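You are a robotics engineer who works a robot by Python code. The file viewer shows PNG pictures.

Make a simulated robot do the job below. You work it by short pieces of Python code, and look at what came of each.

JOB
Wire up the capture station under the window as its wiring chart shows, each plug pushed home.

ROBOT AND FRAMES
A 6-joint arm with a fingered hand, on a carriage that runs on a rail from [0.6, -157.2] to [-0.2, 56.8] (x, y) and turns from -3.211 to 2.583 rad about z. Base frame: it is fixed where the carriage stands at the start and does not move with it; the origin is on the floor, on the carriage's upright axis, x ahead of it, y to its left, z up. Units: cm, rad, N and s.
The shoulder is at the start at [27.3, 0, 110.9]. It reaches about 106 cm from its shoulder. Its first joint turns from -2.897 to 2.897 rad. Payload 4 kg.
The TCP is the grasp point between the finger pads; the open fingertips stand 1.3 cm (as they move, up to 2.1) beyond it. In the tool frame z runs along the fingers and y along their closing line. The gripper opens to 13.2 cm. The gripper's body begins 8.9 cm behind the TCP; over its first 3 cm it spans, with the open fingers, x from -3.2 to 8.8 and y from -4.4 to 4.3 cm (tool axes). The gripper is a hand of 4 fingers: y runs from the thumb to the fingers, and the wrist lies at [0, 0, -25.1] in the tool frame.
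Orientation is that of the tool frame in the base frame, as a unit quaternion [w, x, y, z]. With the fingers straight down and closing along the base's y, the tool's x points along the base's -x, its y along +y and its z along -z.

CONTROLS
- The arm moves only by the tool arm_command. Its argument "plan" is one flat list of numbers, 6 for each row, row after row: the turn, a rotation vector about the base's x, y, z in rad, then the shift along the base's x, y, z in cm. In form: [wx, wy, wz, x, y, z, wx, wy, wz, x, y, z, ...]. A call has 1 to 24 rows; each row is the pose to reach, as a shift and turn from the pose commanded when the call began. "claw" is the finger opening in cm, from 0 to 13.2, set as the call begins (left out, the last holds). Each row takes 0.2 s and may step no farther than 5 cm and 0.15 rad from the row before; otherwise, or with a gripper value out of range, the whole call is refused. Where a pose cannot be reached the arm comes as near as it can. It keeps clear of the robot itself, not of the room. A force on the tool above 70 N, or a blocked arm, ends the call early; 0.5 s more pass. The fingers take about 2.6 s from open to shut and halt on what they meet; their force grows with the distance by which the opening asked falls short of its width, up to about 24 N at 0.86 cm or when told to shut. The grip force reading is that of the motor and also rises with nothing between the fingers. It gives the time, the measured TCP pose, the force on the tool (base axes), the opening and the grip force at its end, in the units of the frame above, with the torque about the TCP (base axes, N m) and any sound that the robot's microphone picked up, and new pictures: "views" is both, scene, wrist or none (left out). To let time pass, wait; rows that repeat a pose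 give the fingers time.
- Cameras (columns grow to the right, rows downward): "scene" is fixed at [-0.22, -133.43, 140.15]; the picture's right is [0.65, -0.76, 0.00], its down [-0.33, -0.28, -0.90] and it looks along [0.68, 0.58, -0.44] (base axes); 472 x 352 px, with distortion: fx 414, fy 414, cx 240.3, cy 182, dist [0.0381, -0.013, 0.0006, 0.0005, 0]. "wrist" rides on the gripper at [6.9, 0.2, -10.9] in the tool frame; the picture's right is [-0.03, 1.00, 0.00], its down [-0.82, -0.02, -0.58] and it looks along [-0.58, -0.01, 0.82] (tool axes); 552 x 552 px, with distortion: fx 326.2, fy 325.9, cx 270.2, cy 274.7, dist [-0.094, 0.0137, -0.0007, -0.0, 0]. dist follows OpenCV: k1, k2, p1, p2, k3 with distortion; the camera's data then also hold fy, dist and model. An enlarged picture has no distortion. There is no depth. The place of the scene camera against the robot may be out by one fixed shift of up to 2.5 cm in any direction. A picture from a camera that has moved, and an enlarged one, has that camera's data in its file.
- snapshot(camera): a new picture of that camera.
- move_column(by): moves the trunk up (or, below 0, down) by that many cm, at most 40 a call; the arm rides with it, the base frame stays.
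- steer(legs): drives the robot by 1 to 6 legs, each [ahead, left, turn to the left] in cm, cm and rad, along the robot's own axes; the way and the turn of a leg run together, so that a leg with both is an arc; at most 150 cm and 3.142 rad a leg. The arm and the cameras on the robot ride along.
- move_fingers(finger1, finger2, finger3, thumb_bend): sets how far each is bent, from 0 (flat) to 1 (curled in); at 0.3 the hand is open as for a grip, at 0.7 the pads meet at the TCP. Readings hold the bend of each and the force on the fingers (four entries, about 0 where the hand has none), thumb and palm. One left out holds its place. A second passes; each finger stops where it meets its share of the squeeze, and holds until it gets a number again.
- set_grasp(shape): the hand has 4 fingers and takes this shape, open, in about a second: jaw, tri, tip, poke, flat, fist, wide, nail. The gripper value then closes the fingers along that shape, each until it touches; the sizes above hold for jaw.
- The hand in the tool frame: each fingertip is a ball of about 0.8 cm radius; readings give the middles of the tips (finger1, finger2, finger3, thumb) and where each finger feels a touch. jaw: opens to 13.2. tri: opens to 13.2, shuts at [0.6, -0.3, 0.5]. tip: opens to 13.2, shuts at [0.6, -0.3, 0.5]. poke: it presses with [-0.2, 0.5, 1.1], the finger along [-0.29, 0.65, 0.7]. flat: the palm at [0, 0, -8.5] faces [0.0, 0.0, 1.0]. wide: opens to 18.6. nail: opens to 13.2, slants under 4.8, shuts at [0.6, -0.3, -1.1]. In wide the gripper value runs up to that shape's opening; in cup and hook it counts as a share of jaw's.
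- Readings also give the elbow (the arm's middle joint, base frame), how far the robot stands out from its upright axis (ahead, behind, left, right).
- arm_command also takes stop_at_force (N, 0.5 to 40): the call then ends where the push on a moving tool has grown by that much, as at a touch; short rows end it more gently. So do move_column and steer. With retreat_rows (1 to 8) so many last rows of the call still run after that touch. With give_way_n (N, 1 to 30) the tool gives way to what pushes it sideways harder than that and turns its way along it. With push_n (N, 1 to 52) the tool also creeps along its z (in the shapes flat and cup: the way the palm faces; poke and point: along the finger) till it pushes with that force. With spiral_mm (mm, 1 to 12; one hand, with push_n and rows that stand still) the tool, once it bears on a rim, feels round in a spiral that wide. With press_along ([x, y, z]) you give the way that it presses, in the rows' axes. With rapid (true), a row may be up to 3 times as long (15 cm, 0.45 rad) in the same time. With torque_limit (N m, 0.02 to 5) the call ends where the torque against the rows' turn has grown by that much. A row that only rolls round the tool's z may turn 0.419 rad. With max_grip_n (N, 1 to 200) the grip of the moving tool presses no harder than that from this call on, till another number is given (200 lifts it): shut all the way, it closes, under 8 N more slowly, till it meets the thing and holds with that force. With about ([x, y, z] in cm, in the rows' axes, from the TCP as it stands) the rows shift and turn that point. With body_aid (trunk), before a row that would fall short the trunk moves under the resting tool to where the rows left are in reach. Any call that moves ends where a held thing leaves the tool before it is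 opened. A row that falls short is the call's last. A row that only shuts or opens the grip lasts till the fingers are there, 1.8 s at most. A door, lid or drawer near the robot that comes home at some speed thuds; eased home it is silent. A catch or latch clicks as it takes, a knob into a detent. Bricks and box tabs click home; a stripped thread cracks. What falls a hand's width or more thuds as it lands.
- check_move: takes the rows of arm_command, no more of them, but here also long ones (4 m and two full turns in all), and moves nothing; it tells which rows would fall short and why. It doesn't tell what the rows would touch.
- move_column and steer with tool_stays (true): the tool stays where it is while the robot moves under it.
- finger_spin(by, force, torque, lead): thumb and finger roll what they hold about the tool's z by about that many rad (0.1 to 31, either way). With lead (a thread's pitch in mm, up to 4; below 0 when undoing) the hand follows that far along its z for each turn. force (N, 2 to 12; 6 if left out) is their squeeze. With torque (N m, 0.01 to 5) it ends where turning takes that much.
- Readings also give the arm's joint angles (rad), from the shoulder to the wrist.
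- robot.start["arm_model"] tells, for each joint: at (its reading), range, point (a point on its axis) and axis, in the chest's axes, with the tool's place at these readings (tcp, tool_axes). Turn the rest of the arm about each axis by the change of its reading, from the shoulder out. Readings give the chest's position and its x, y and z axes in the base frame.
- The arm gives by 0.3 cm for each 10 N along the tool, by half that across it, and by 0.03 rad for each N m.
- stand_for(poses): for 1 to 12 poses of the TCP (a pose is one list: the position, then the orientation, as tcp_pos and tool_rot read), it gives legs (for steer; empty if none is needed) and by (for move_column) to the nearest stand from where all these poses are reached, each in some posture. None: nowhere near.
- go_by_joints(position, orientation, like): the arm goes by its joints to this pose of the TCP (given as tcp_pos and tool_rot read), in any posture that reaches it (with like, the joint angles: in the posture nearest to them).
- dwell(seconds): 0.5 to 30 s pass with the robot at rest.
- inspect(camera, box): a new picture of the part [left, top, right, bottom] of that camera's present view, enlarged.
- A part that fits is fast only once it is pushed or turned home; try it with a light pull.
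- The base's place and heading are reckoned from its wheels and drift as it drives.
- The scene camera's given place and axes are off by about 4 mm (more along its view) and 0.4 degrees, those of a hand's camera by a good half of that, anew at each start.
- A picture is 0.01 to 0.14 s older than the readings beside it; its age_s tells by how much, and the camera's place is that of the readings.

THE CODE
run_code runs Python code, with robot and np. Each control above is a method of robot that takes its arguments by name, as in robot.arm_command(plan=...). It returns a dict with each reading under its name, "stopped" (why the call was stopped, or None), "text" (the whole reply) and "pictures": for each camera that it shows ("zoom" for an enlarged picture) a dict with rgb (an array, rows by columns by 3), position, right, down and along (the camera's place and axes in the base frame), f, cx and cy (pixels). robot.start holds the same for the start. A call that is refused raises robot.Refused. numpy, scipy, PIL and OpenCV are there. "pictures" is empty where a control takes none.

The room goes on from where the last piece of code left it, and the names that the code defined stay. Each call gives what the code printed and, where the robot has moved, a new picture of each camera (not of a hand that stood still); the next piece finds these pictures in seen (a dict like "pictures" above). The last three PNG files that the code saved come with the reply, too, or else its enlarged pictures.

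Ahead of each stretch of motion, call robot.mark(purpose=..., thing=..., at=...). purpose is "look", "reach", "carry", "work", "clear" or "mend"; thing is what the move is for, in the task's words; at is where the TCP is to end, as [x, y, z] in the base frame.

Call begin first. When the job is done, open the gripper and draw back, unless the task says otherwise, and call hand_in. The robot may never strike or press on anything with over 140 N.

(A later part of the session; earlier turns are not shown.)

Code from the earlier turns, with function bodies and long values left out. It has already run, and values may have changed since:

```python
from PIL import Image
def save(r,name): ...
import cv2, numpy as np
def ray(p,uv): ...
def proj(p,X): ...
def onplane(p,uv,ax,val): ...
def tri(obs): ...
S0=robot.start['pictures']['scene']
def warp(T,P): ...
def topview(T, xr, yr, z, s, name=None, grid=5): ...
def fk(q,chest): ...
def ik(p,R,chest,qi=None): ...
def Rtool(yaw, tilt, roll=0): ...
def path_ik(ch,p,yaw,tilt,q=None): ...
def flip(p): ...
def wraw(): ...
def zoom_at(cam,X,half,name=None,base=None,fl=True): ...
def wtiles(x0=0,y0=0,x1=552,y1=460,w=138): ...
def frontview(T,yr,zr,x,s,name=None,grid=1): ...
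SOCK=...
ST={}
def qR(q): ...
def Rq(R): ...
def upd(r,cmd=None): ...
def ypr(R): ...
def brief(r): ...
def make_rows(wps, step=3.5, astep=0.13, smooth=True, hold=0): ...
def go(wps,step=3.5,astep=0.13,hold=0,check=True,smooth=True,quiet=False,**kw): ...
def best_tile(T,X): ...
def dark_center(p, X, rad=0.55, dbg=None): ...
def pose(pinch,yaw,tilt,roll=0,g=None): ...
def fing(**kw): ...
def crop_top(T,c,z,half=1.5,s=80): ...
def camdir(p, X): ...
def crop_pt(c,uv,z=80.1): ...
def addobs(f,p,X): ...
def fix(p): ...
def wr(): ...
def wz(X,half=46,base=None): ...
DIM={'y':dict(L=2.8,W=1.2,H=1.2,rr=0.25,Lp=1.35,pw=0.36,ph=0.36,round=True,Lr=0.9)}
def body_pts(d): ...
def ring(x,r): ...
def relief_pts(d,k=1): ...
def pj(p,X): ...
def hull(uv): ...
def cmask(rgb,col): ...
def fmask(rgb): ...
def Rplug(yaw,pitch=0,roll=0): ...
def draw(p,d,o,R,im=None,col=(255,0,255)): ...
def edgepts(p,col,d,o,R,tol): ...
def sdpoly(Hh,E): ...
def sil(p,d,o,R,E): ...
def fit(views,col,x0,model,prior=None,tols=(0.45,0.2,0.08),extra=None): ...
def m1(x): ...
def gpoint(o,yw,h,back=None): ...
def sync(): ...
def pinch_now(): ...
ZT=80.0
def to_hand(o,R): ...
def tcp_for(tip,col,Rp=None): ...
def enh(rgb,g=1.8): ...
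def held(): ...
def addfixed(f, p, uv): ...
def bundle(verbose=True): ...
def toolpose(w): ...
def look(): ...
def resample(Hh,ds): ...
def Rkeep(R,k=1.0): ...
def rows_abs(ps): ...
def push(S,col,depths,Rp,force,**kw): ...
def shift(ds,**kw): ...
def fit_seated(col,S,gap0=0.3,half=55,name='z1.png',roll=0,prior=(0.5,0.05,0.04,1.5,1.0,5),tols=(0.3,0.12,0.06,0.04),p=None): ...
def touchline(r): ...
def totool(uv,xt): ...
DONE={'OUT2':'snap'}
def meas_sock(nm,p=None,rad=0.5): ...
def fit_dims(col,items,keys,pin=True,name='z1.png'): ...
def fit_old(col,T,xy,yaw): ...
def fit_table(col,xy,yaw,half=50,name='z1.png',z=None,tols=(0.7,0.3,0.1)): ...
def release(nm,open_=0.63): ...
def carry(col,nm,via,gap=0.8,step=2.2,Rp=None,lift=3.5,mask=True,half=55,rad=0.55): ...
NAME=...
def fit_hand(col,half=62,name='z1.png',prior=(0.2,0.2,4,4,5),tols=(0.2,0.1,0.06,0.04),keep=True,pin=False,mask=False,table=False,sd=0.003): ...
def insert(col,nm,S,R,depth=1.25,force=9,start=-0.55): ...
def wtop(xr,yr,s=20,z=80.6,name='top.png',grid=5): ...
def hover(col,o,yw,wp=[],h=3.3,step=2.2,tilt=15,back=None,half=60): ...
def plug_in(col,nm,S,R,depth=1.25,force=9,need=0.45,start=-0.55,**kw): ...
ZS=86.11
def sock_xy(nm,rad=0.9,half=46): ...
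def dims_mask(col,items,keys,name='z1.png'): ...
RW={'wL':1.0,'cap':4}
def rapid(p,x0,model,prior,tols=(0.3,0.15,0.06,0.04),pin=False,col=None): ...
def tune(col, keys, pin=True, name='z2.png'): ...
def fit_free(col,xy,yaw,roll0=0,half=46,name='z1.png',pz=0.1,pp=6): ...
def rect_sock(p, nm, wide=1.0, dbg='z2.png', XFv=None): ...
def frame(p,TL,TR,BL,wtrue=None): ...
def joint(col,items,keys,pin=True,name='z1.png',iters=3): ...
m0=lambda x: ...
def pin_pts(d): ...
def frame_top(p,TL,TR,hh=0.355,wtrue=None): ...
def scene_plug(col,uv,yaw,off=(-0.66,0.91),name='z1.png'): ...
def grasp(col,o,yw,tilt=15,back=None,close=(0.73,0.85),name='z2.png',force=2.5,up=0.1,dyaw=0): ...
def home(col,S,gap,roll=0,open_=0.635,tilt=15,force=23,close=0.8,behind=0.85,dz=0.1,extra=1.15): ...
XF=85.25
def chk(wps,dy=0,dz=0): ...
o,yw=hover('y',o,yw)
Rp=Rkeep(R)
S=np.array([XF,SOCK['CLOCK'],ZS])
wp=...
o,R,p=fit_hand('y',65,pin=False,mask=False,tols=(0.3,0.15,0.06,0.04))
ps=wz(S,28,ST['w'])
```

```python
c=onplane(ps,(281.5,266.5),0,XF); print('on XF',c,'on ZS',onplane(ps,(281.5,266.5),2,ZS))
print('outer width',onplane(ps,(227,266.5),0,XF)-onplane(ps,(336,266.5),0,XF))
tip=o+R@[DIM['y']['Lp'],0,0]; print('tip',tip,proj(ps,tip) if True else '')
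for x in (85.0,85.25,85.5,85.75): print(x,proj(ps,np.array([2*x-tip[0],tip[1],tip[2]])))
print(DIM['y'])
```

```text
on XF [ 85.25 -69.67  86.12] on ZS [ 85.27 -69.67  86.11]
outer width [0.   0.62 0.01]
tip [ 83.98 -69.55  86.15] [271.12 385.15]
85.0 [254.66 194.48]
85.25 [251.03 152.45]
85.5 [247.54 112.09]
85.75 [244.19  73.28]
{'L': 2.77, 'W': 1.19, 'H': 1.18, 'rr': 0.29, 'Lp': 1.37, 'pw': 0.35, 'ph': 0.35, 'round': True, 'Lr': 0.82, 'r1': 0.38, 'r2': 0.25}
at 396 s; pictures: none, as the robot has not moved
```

```python
XF=85.2; S=np.array([85.2,-69.67,86.14]); SOCK['CLOCK']=-69.67
r=plug_in('y','CLOCK',S,R,start=-0.7,open_=0.645)
```

```text
t 398.5 stop None tcp [80.99, -69.13, 86.36] yaw/tilt/roll [-0.1  12.86  0.13] F [-7.4, 0.3, 0.5] T [0.0, -0.02, 0.02] w 1.33 gf 9.0 q [-0.26, 0.127, 0.0, 1.78, -0.072, 1.018, -1.26]
   ['touch: [-, [-1.95, 0.41, 0.31], [-1.8, -0.78, 0.36], -]', "joints allow a turn about the tool's z of: [4.189, -1.745]"]
   ff [0.1, 9.3, 8.2, 0.0, 0.0, 0.0] mean None
in hand: change [-0.05  0.02  2.05  2.72  0.93  0.  ] n 102 err 0.008 | tip [ 86.02 -69.38  86.23] yaw,pitch,roll [2.05 2.45 3.4 ] tips in plug frame [-1.7   0.01  0.49]
t 399.7 bend [0.72, 0.64, 0.65, 0.92] tips [[1.84, 1.36, -1.03], [-1.8, 1.81, 0.57], [-1.83, -1.63, 0.47], [1.73, -1.39, -1.16]] ff [0.0, 0.1, 0.0, 0.0, 0.1, 0.0] gf 0.0 F [-1.71, 0.05, 0.21] stop None
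seated: gap,dy,dz,yaw,pitch,roll [0.58 0.2  0.03 1.11 1.38 4.21] 179 0.009
t 401.6 bend [0.72, 0.71, 0.71, 0.56] tips [[1.84, 1.36, -1.03], [-1.77, 0.74, 0.38], [-1.8, -0.81, 0.08], [1.73, -1.39, -1.16]] ff [0.0, 5.6, 4.4, 0.0, 0.0, 0.1] gf 5.1 F [-0.12, 0.12, -0.06] stop None
['touch: [-, [-2.01, 0.27, 0.07], [-1.99, -0.28, 0.12], -]']
t 403.6 stop stopped in row 8: the force on the tool changed by as much as was asked; the commanded pose now lies on the row's line, as far along as the tool got tcp [79.8, -69.47, 85.67] yaw/tilt/roll [ 0.3  14.25 -0.38] F [-6.5, 0.8, -0.7] T [-0.01, -0.02, 0.03] w 1.3 gf 8.2 q [-0.271, 0.094, 0.0, 1.854, -0.093, 0.958, -1.243]
   ['touch: [-, [-2.13, 0.43, 0.23], [-2.11, -0.35, 0.11], -]', "joints allow a turn about the tool's z of: [4.189, -1.745]", 'heard: snap', "stopped in row 8: the force on the tool changed by as much as was asked; the commanded pose now lies on the row's line, as far along as the tool got"]
   ff [0.0, 9.3, 7.4, 0.0, 0.0, 0.0] mean None
SNAP
at 404 s; pictures: scene, wrist, z0.png, z1.png, z2.png
```

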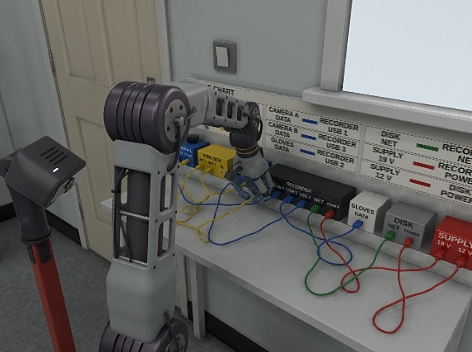

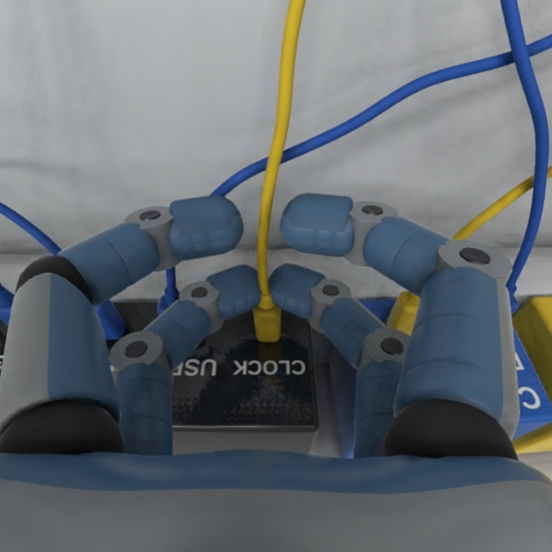

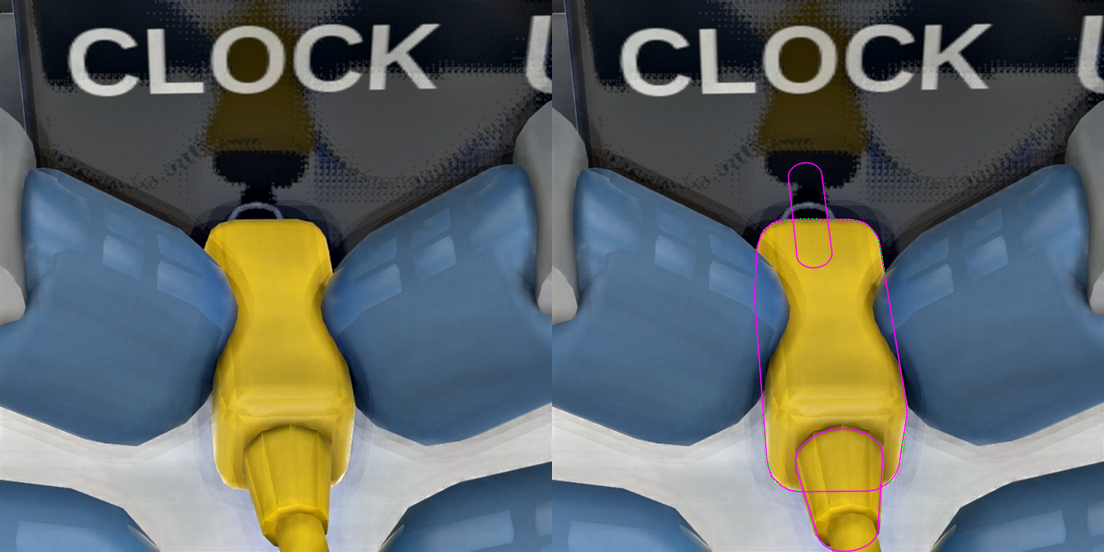

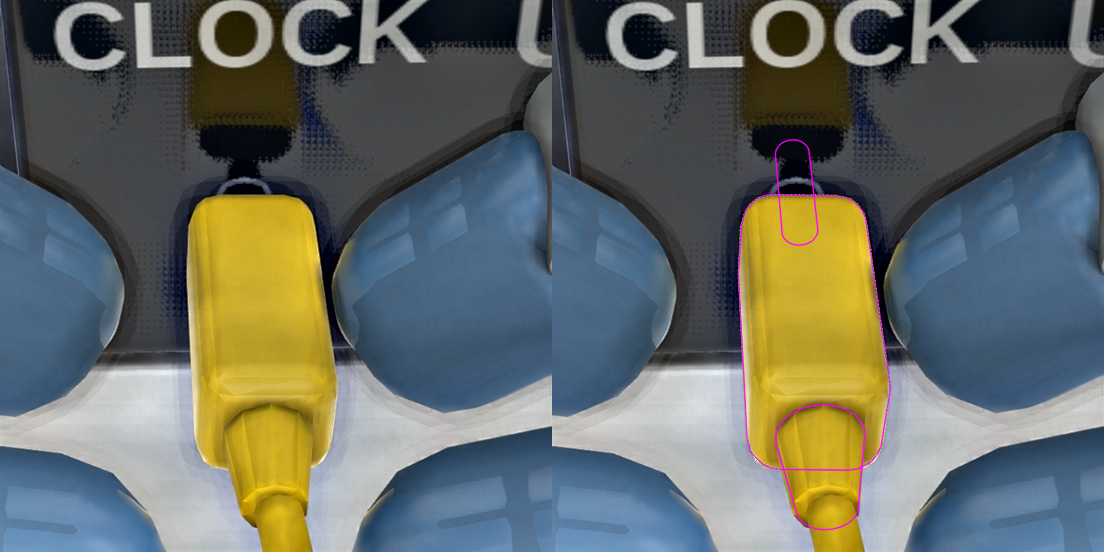

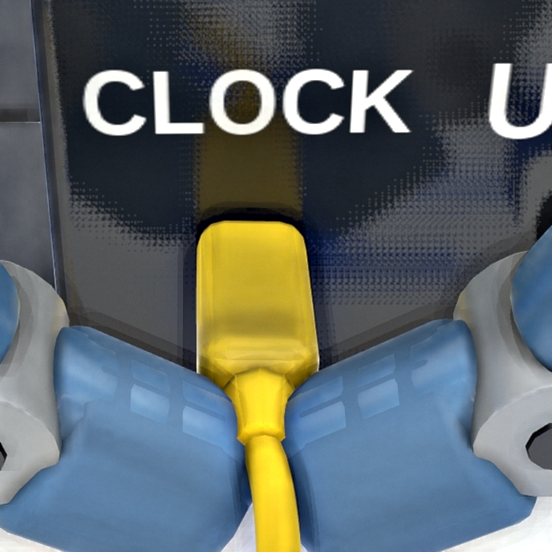

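```python
z=robot.inspect(camera='scene',box=[150,175,260,257]); save(z,'z1.png')
print(proj(S0,np.array([63.9+0.66,-44.6-0.9,80.6])))
```

```text
[155.78 205.42]
at 404 s; pictures: z1.png
```

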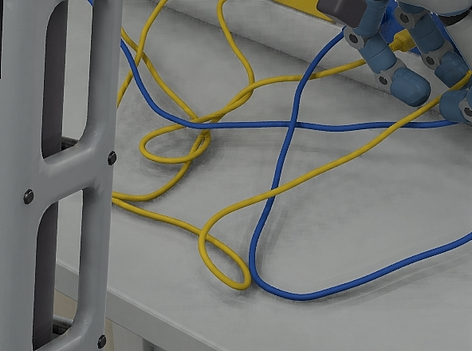

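```python
zz=z['pictures']['zoom']
for uv in [(112,201),(160,218),(200,233),(245,285)]: print(onplane(zz,uv,2,80.25)+[-0.66,0.91,0])
wp=release('RECORDER CLOCK',0.645)
o=np.array([63.8,-44.8,ZT+DIM['y']['H']/2]); yw=70
robot.mark(purpose='reach',thing='other plug of the last yellow cable',at=[float(v) for v in pose(gpoint(o,yw,1.0),yw,15)[0]])
r=go(wp+[pose([75,-63,91.5],22,15),pose(gpoint(o,yw,6.0),yw,15)],step=2.6,hold=1)
look(); T=wtop((50,80),(-65,-30),20)
```

```text
[ 61.93 -55.65  80.25]
[ 62.53 -59.51  80.25]
[ 62.95 -62.7   80.25]
[ 60.69 -68.85  80.25]
t 405.1 bend [0.72, 0.65, 0.66, 0.57] tips [[1.84, 1.36, -1.03], [-1.88, 1.81, 0.26], [-1.8, -1.67, 0.45], [1.73, -1.39, -1.16]] ff [0.0, 0.1, 1.4, 0.1, 0.1, 0.1] gf 0.7 F [-2.37, 0.21, 0.57] stop None
t 408.1 stop None tcp [62.73, -48.27, 86.04] yaw/tilt/roll [70.1  14.81 -0.29] F [0.2, 0.4, -0.3] T [-0.02, -0.01, 0.0] w 1.27 gf 0.1 q [-0.74, -0.002, 0.0, 1.953, 0.136, 0.96, -2.101]
   ["joints allow a turn about the tool's z of: [5.061, -0.873]"]
at 408 s; pictures: scene, wrist, top.png
```

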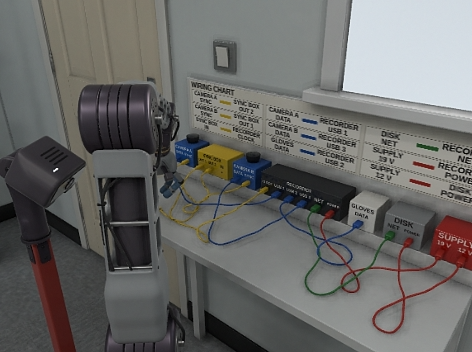

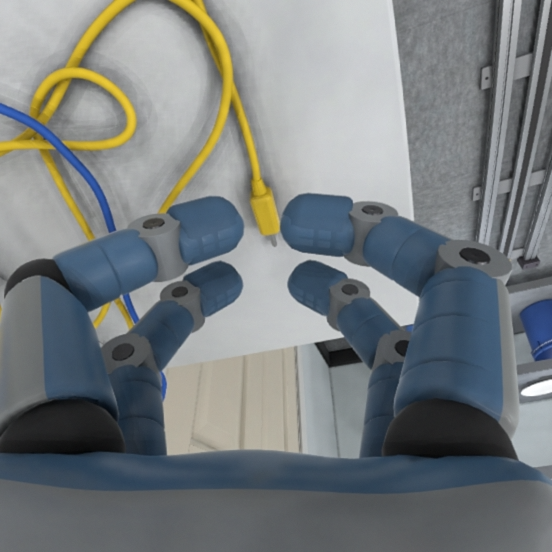

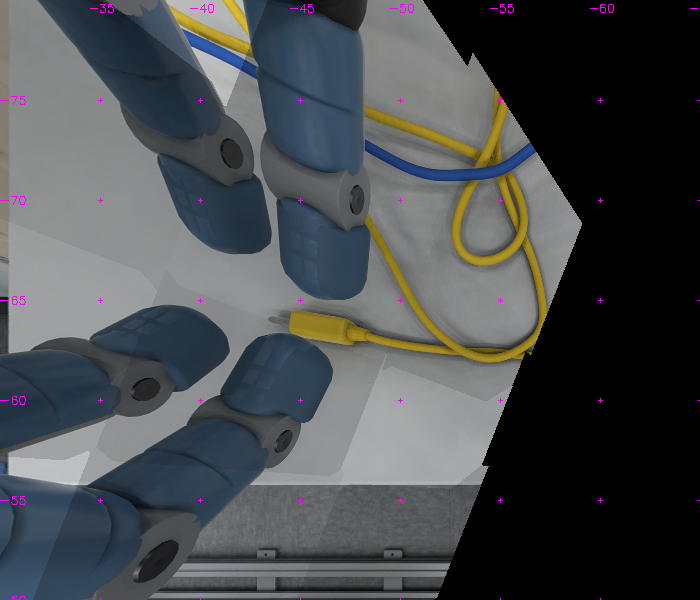

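```python
o,yw=fit_table('y',(63.9,-44.5),82,55,'z0.png')
o,yw=hover('y',o,yw)
print(ST['r']['fingertips'])
```

```text
plug front [ 63.85 -44.83] z 80.59 yaw 80.1 [300] 0.024
t 408.9 stop None tcp [62.97, -48.2, 83.31] yaw/tilt/roll [80.18 15.5   0.03] F [-0.2, -0.1, 0.7] T [-0.04, -0.01, 0.0] w 1.27 gf 0.1 q [-0.703, 0.037, 0.0, 1.99, 0.215, 0.915, -2.365]
   ["joints allow a turn about the tool's z of: [5.236, -0.524]"]
plug front [ 63.6  -44.79] z 80.59 yaw 80.4 [296] 0.02
[[1.84, 1.36, -1.03], [-1.78, 1.68, 0.5], [-1.87, -1.79, 0.57], [1.73, -1.39, -1.16]]
at 409 s; pictures: scene, wrist, z0.png, z1.png
```

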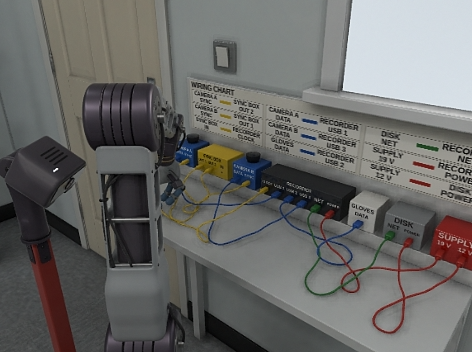

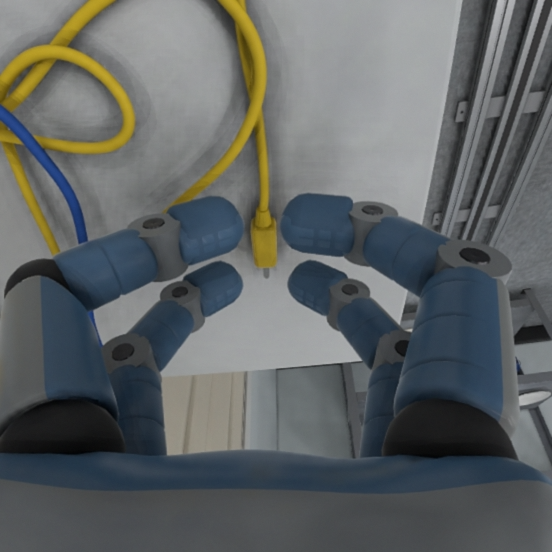

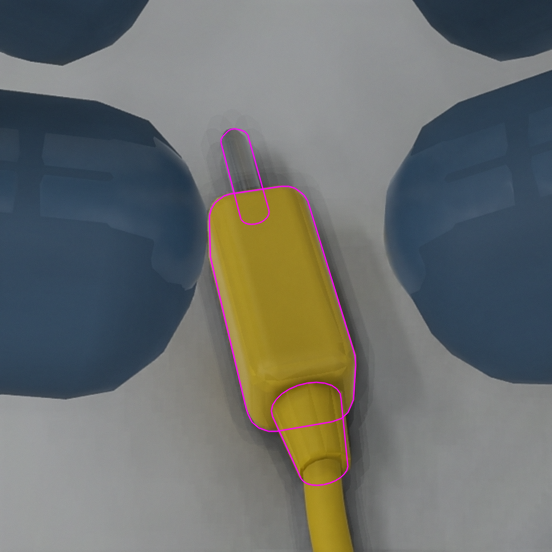

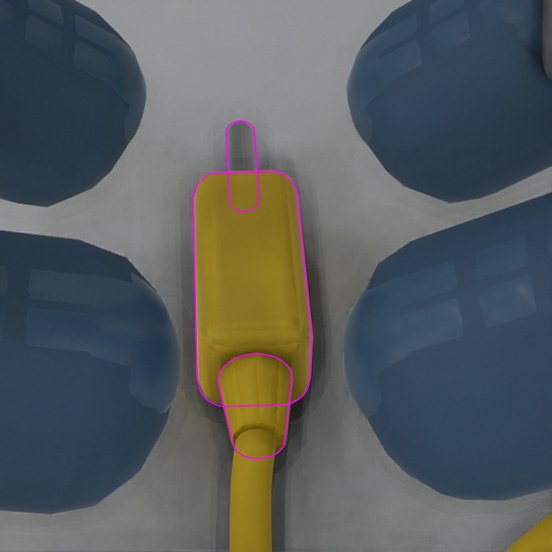

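```python
o,R,p=grasp('y',o,yw)
```

```text
down: stop True F [0.8, -0.2, 1.9] ff [0.1, 0.3, 2.5, 0.0, 0.0, 0.1] ['touch: [-, [-1.45, 1.65, 1.49], [-1.43, -1.67, 1.51], -]'] q [-0.7, 0.059, 0.0, 2.025, 0.22, 0.866, -2.384]
pinch [ 63.56 -46.5   81.15] want [ 63.32 -46.42  81.  ]
t 411.9 bend [0.72, 0.69, 0.67, 0.94] tips [[1.84, 1.36, -1.03], [-1.74, 0.99, 0.49], [-1.81, -1.36, 0.5], [1.73, -1.39, -1.16]] ff [0.1, 5.8, 7.0, 0.0, 0.1, 0.1] gf 6.1 F [-0.06, -0.13, 1.71] stop None
t 412.8 bend [0.72, 0.7, 0.67, 0.99] tips [[1.84, 1.36, -1.03], [-1.86, 0.98, 0.33], [-1.8, -1.39, 0.48], [1.73, -1.39, -1.16]] ff [0.0, 8.1, 9.2, 0.1, 0.0, 0.0] gf 8.4 F [0.03, 0.0, 1.44] stop None
['touch: [-, [-1.8, 0.45, 0.49], [-1.8, -0.83, 0.57], -]']
in hand: change [ 0.09 -0.38  0.16 -0.06  5.15  0.02] n 121 err 0.009 | tip [ 64.21 -43.41  80.74] yaw,pitch,roll [80.61 -0.06  5.15] tips in plug frame [-1.77 -0.01  0.46]
at 413 s; pictures: scene, wrist, z2.png
```

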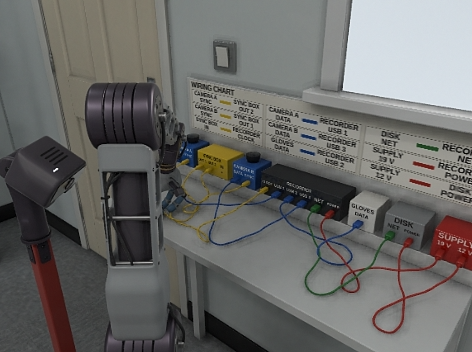

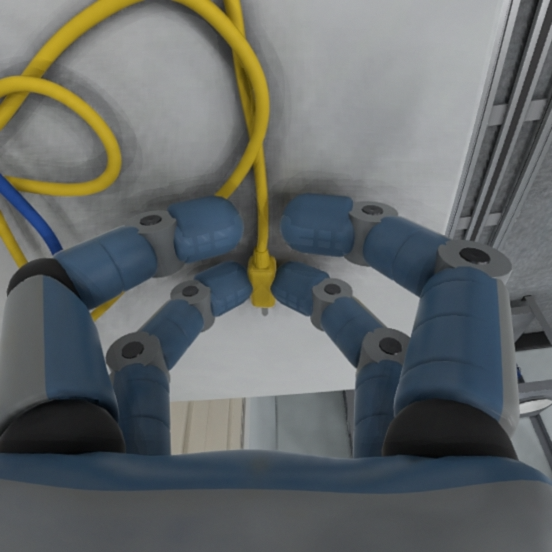

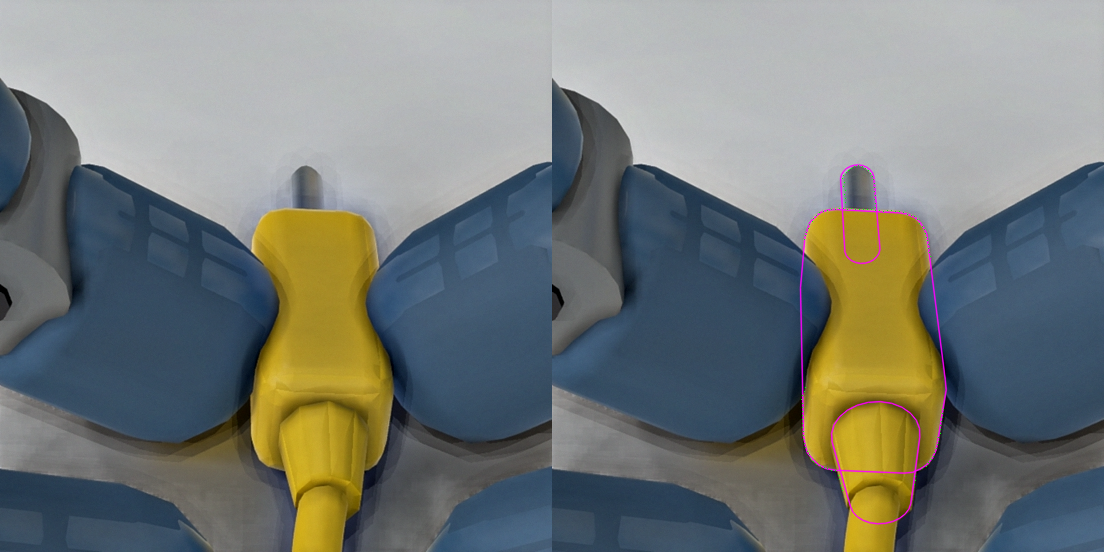

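```python
SOCK['IN']=-51.85; print(NAME['IN'])
RW.update(wL=1.0,cap=4)
o,R,p=carry('y','IN',[pose([67,-47.5,88.5],55,15),pose([74,-51,88.8],14,15)],lift=3.5,gap=1.0,half=60,step=2.0)
S=meas_sock('IN',p,0.6); print(S)
```

```text
SYNC BOX IN
t 416.4 stop None tcp [79.06, -51.65, 86.33] yaw/tilt/roll [-0.11 15.29  0.02] F [0.4, 0.4, 0.6] T [-0.01, 0.0, -0.02] w 1.33 gf 7.9 q [-0.614, 0.248, 0.0, 1.634, -0.18, 1.049, -0.867]
   ['touch: [-, [-1.7, 0.45, 0.52], [-1.74, -0.82, 0.55], -]', "joints allow a turn about the tool's z of: [3.84, -2.094]"]
[0.1, 8.0, 8.1, 0.1, 0.1, 0.0]
in hand: change [ 0.02 -0.    0.52  1.04 -0.52  0.  ] n 111 err 0.009 | tip [ 84.05 -51.85  86.1 ] yaw,pitch,roll [0.51 1.22 4.53] tips in plug frame [-1.77 -0.01  0.45]
socket IN [ 85.2  -51.98  86.01] size [0.49 0.47]
[ 85.2  -51.98  86.01]
at 416 s; pictures: scene, wrist, z1.png
```

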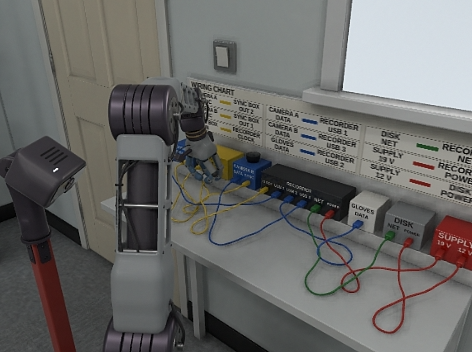

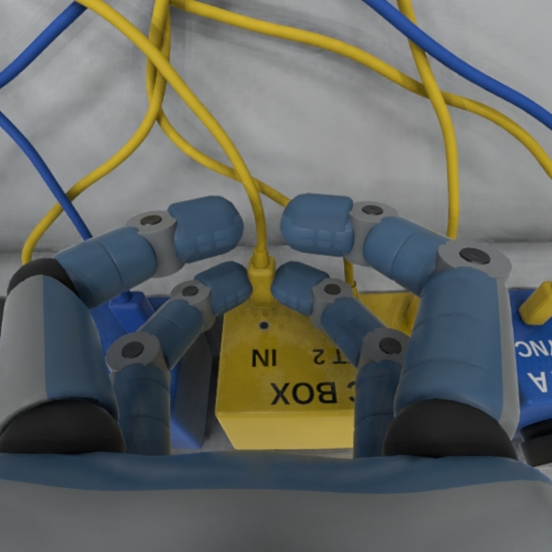

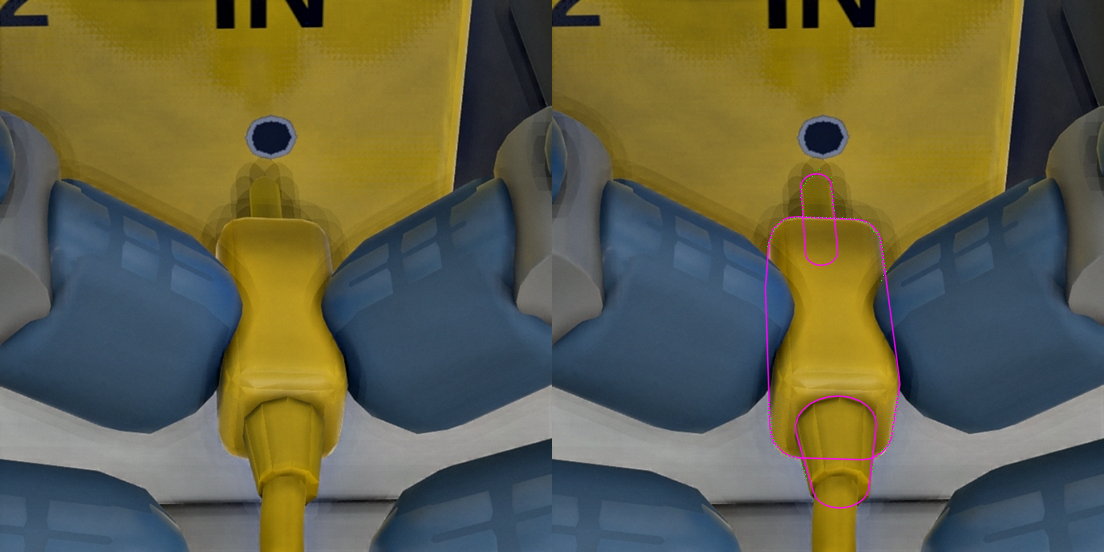

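```python
XF=85.15; S=np.array([85.15,-51.98,86.06]); SOCK['IN']=-51.98
r=plug_in('y','IN',S,R,start=-0.65,open_=0.645)
```

```text
t 418.7 stop None tcp [81.43, -51.67, 86.59] yaw/tilt/roll [-0.47 13.67 -0.06] F [-3.8, 0.3, -0.3] T [-0.01, 0.02, 0.01] w 1.34 gf 5.7 q [-0.581, 0.304, 0.0, 1.546, -0.154, 1.096, -0.908]
   ['touch: [-, [-1.92, 0.36, 0.37], [-1.79, -0.77, 0.37], -]', "joints allow a turn about the tool's z of: [3.84, -2.094]"]
   ff [0.1, 6.0, 5.9, 0.0, 0.0, 0.1] mean None
in hand: change [-0.23 -0.03  2.8   5.65  1.91  0.  ] n 89 err 0.018 | tip [ 86.27 -51.95  86.21] yaw,pitch,roll [2.39 5.62 6.37] tips in plug frame [-1.62  0.11  0.63]
t 419.7 bend [0.72, 0.64, 0.64, 0.56] tips [[1.84, 1.36, -1.03], [-1.74, 1.84, 0.57], [-1.73, -1.81, 0.51], [1.73, -1.39, -1.16]] ff [0.1, 0.0, 0.0, 0.0, 0.1, 0.1] gf 0.0 F [-1.27, 0.08, 0.05] stop None
seated: gap,dy,dz,yaw,pitch,roll [ 0.51 -0.1   0.03  0.76  1.05  5.28] 180 0.008
t 421.7 bend [0.72, 0.71, 0.71, 0.56] tips [[1.84, 1.36, -1.03], [-1.86, 0.91, 0.13], [-1.86, -0.89, 0.08], [1.73, -1.39, -1.16]] ff [0.0, 4.4, 5.0, 0.1, 0.0, 0.0] gf 4.7 F [-0.09, -0.02, 0.38] stop None
['touch: [-, [-2.01, 0.28, 0.09], [-2.01, -0.3, 0.13], -]']
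t 423.8 stop stopped in row 8: the force on the tool changed by as much as was asked; the commanded pose now lies on the row's line, as far along as the tool got tcp [79.65, -51.9, 85.85] yaw/tilt/roll [-0.   14.48  0.  ] F [-5.8, -0.8, 0.8] T [0.01, 0.0, 0.05] w 1.31 gf 5.9 q [-0.599, 0.265, 0.0, 1.623, -0.166, 1.051, -0.89]
   ['touch: [-, [-2.11, 0.41, 0.17], [-2.02, -0.39, 0.08], -]', "joints allow a turn about the tool's z of: [3.84, -2.094]", 'heard: snap', "stopped in row 8: the force on the tool changed by as much as was asked; the commanded pose now lies on the row's line, as far along as the tool got"]
   ff [0.0, 5.3, 5.2, 0.0, 0.1, 0.0] mean None
SNAP
at 424 s; pictures: scene, wrist, z0.png, z1.png, z2.png
```

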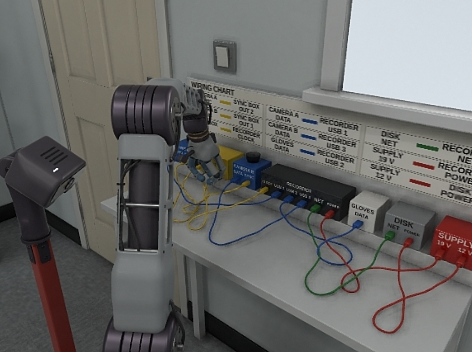

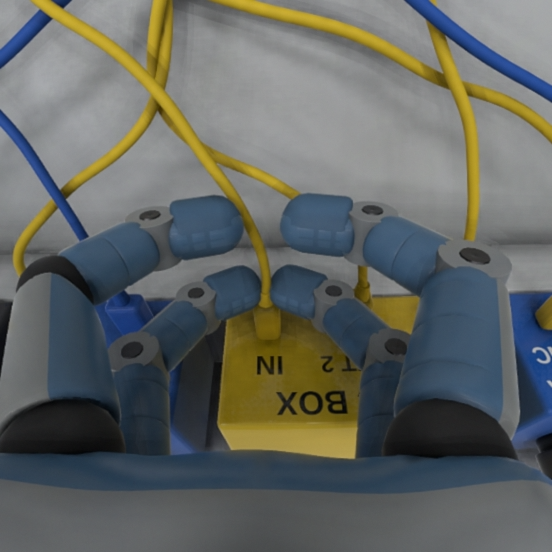

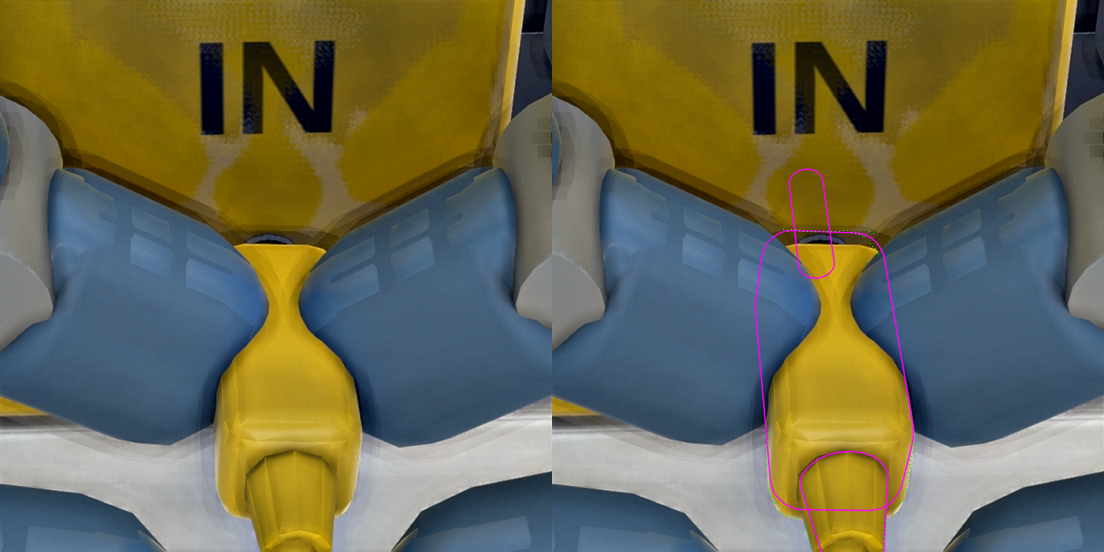

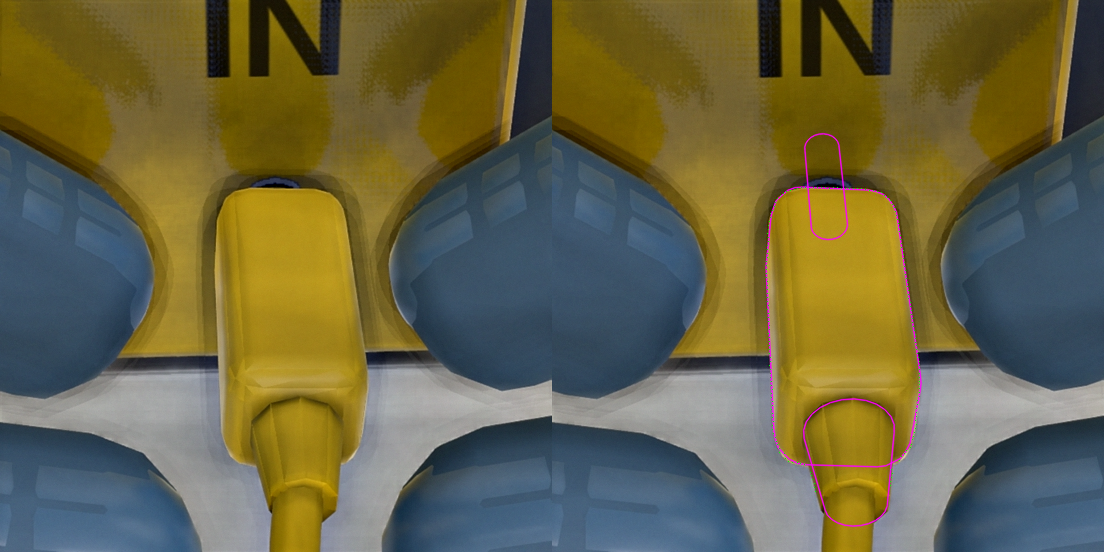

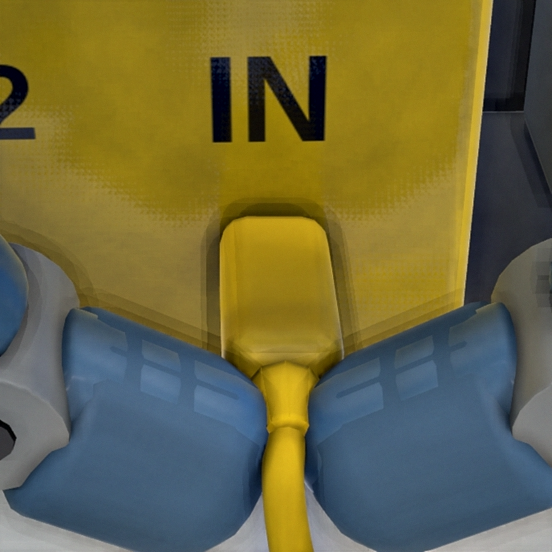

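```python
wp=release('SYNC BOX IN',0.645)
Pf=(np.array([63.,-55.,103.]),ST['R'])
robot.mark(purpose='clear',thing='plug in SYNC BOX IN',at=[63.,-55.,103.])
r=go(wp+[(ST['p']+[-5,-0.5,9.5],ST['R'])],step=2.6)
if r is not None:
    r=go([Pf],step=2.0,hold=2,claw=13.2)
    print(r['text'])
```

```text
t 425.0 bend [0.72, 0.66, 0.65, 0.57] tips [[1.84, 1.36, -1.03], [-1.77, 1.62, 0.47], [-1.79, -1.71, 0.35], [1.73, -1.39, -1.16]] ff [0.1, 0.1, 0.1, 0.0, 0.0, 0.0] gf 0.1 F [-1.28, 0.07, 0.08] stop None
t 426.5 stop None tcp [74.82, -52.5, 95.49] yaw/tilt/roll [ 0.01 14.59  0.11] F [-0.1, -0.2, -0.8] T [-0.01, 0.0, -0.03] w 1.29 gf 0.0 q [-0.648, 0.14, 0.0, 1.534, -0.162, 1.269, -0.874]
   ["joints allow a turn about the tool's z of: [3.84, -2.094]"]
t 428.7 stop None tcp [62.93, -54.88, 102.95] yaw/tilt/roll [ 0.01 14.59  0.11] F [0.1, 0.4, -0.2] T [0.01, 0.0, -0.03] w 13.19 gf 0.1 q [-0.794, -0.094, 0.0, 1.599, -0.183, 1.463, -0.757]
   ['mean force: [0.3, 0.07, -0.02]', "joints allow a turn about the tool's z of: [3.665, -2.094]"]
time_s: 428.7
tcp_pos: [62.93, -54.88, 102.95]
tool_rot: [0.127, 0.0, 0.992, 0.001]
ft_force: [0.1, 0.4, -0.2]
mean force: [0.3, 0.07, -0.02]
ft_torque: [0.01, 0.0, -0.03]
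gripper_width: 13.19
gripper_force: 0.1
shape: nail
bend: [0.3, 0.3, 0.3, 0.3]
finger forces: [0.0, 0.0, 0.1, 0.1, 0.0, 0.0]
fingertips: [[1.81, 7.41, 0.49], [-1.78, 7.38, 0.47], [-1.76, -7.41, 0.51], [1.9, -7.43, 0.53]]
joint angles: [-0.794, -0.094, 0.0, 1.599, -0.183, 1.463, -0.757]
elbow: [31.29, -81.89, 120.8]
joints allow a turn about the tool's z of: [3.665, -2.094]
trunk travel left (down, up): [-9.8, 53.1]
robot x, y, heading: [0.32, -82.1, 0.014]
stands out: [66.1, 30.0, 162.3, 98.0]
chest position: [30.87, -81.79, 78.16]
chest axes: [[0.9999, 0.0159, 0.0], [-0.0159, 0.9999, 0.0], [0.0, 0.0, 1.0]]
at 429 s; pictures: scene, wrist
```

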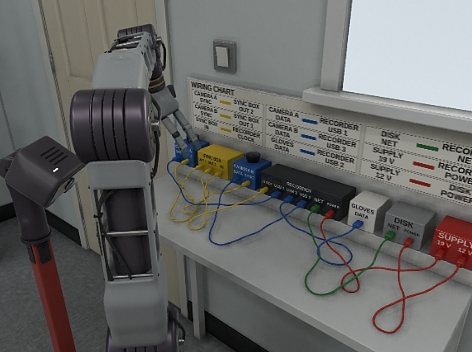

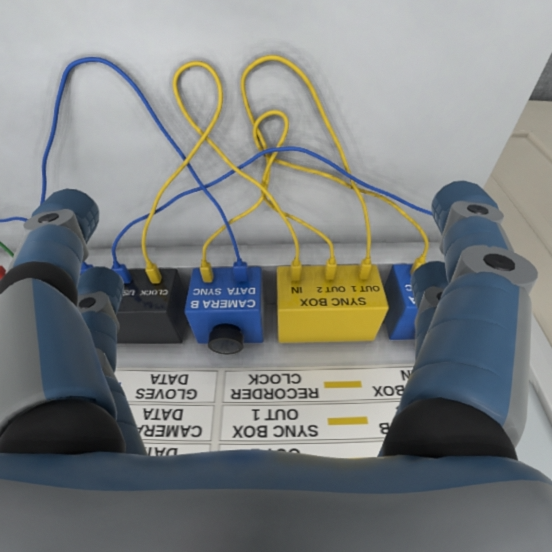

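```python
def Z(cam,box,k=1.0,fl=False):
    a=robot.inspect(camera=cam,box=box)['pictures']['zoom']['rgb']
    return np.ascontiguousarray(a[::-1,::-1]) if fl else a
a=np.hstack([Z('wrist',[190,40,440,290],fl=True),Z('wrist',[215,90,335,210],fl=True)])
b=np.hstack([Z('wrist',[270,200,440,370],fl=True),Z('wrist',[100,200,270,370],fl=True)])
Image.fromarray(np.vstack([a,b])).save('z0.png')
s=[Z('scene',bx) for bx in ([160,125,260,200],[245,160,345,235],[325,185,425,260],[372,205,472,280])]
Image.fromarray(np.vstack([np.hstack(s[:2]),np.hstack(s[2:])])).save('z1.png')
s=[Z('scene',bx) for bx in ([185,75,295,157],[260,95,370,177],[352,115,472,205],[270,190,472,341])]
Image.fromarray(np.vstack([np.hstack([x[:350] for x in s[:2]]),np.hstack([x[:350] for x in s[2:]])])).save('z2.png')
print(DONE,len(DONE))
```

```text
{'OUT2': 'snap', 'A_SYNC': 'snap', 'B_SYNC': 'snap', 'OUT1': 'snap', '12V': 'snap', 'D_POW': 'snap', 'R_POW': 'snap', '19V': 'snap', 'R_NET': 'snap', 'D_NET': 'snap', 'GLOVES': 'snap', 'USB2': 'snap', 'USB1': 'snap', 'A_DATA': 'snap', 'USB3': 'snap', 'B_DATA': 'snap', 'CLOCK': 'snap', 'IN': 'snap'} 18
at 429 s; pictures: z0.png, z1.png, z2.png
```

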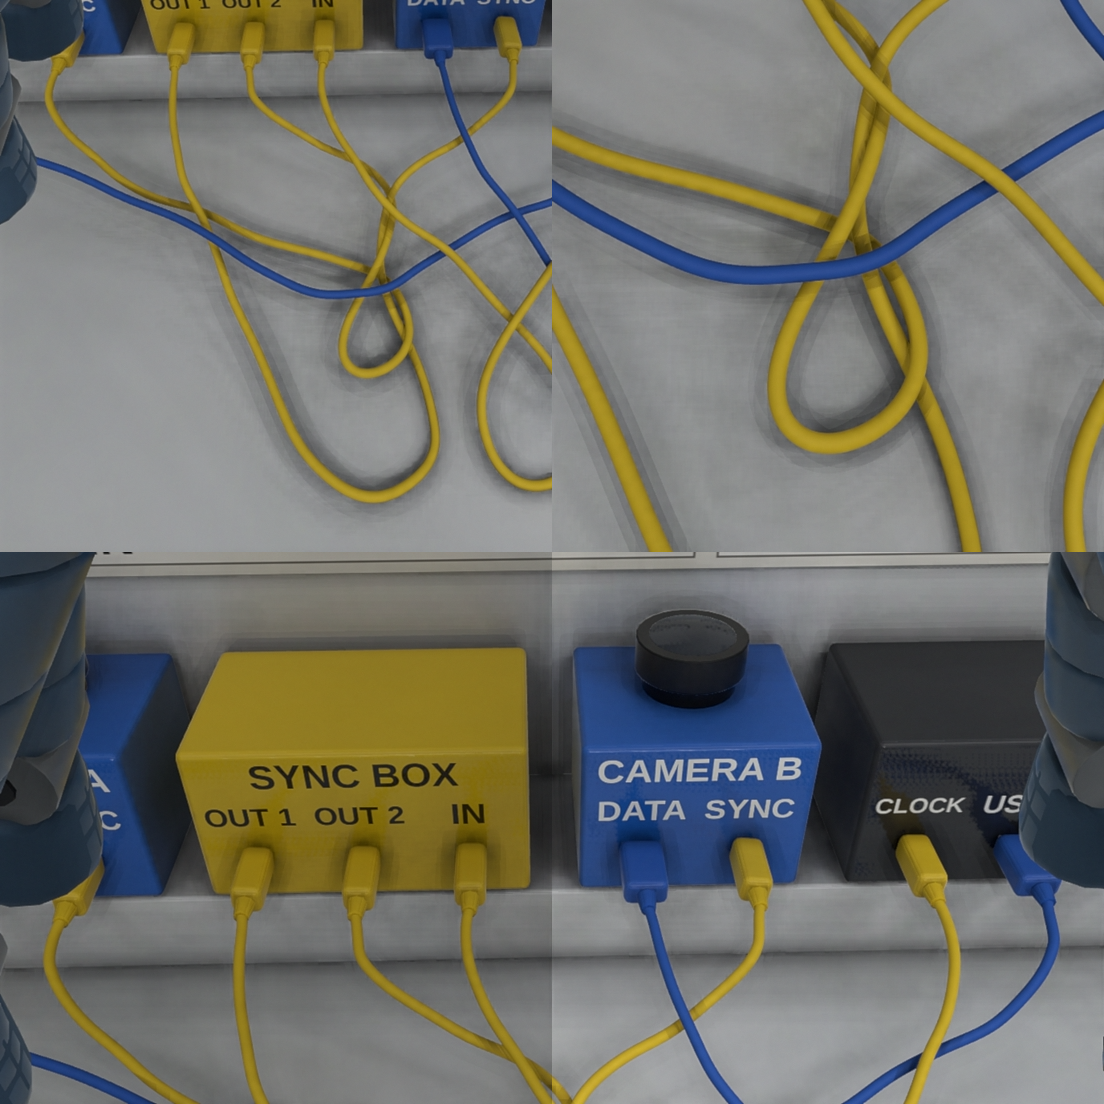

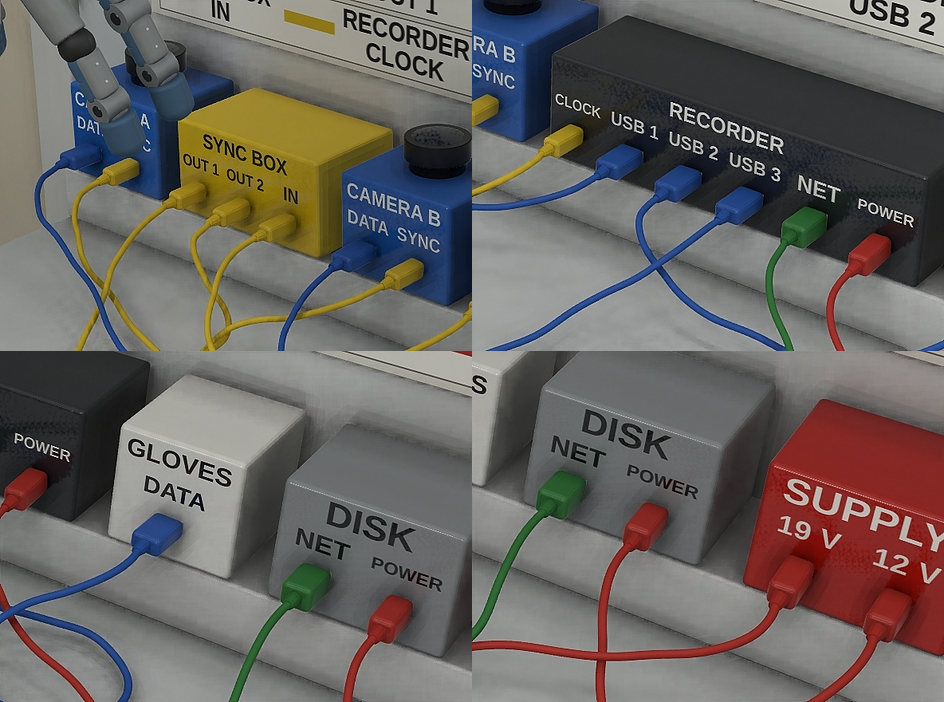

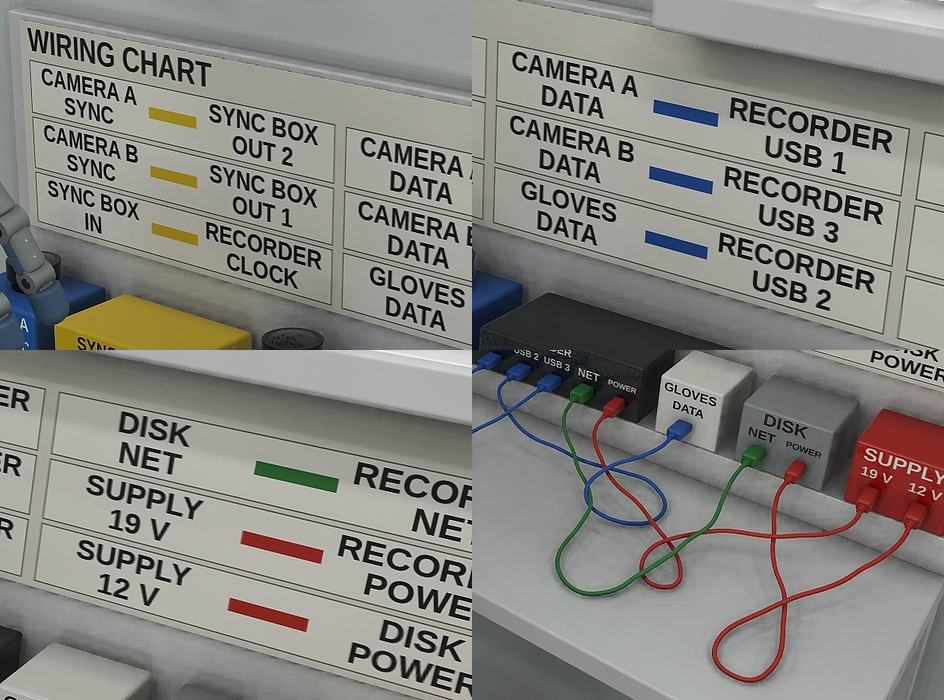

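```python
a=Z('wrist',[235,140,305,230][:2]+[325,230],fl=True)
b=Z('wrist',[243,160,293,210],fl=True)
Image.fromarray(np.hstack([enh(a,1.5),enh(b,1.5)])).save('z0.png')
c=Z('scene',[178,178,238,223]); d=Z('scene',[190,185,222,209])
Image.fromarray(np.hstack([c[:350],d[:350]])).resize((1416,525),Image.LANCZOS).save('z1.png')
```

```text
at 429 s; pictures: z0.png, z1.png
```

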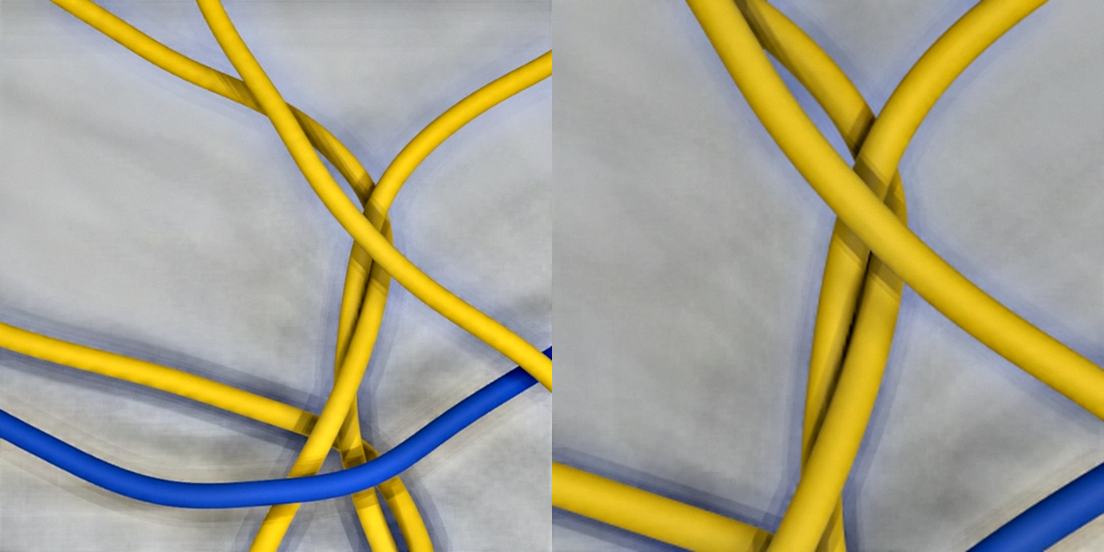

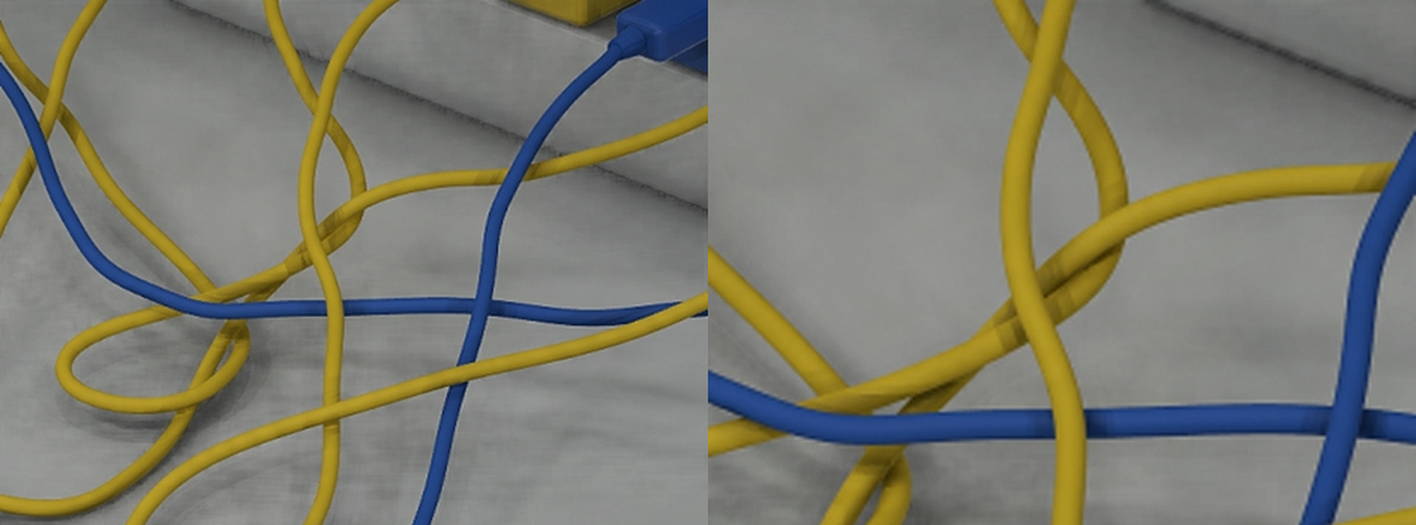

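Request:
hand_in()

```text
Handed in.
```

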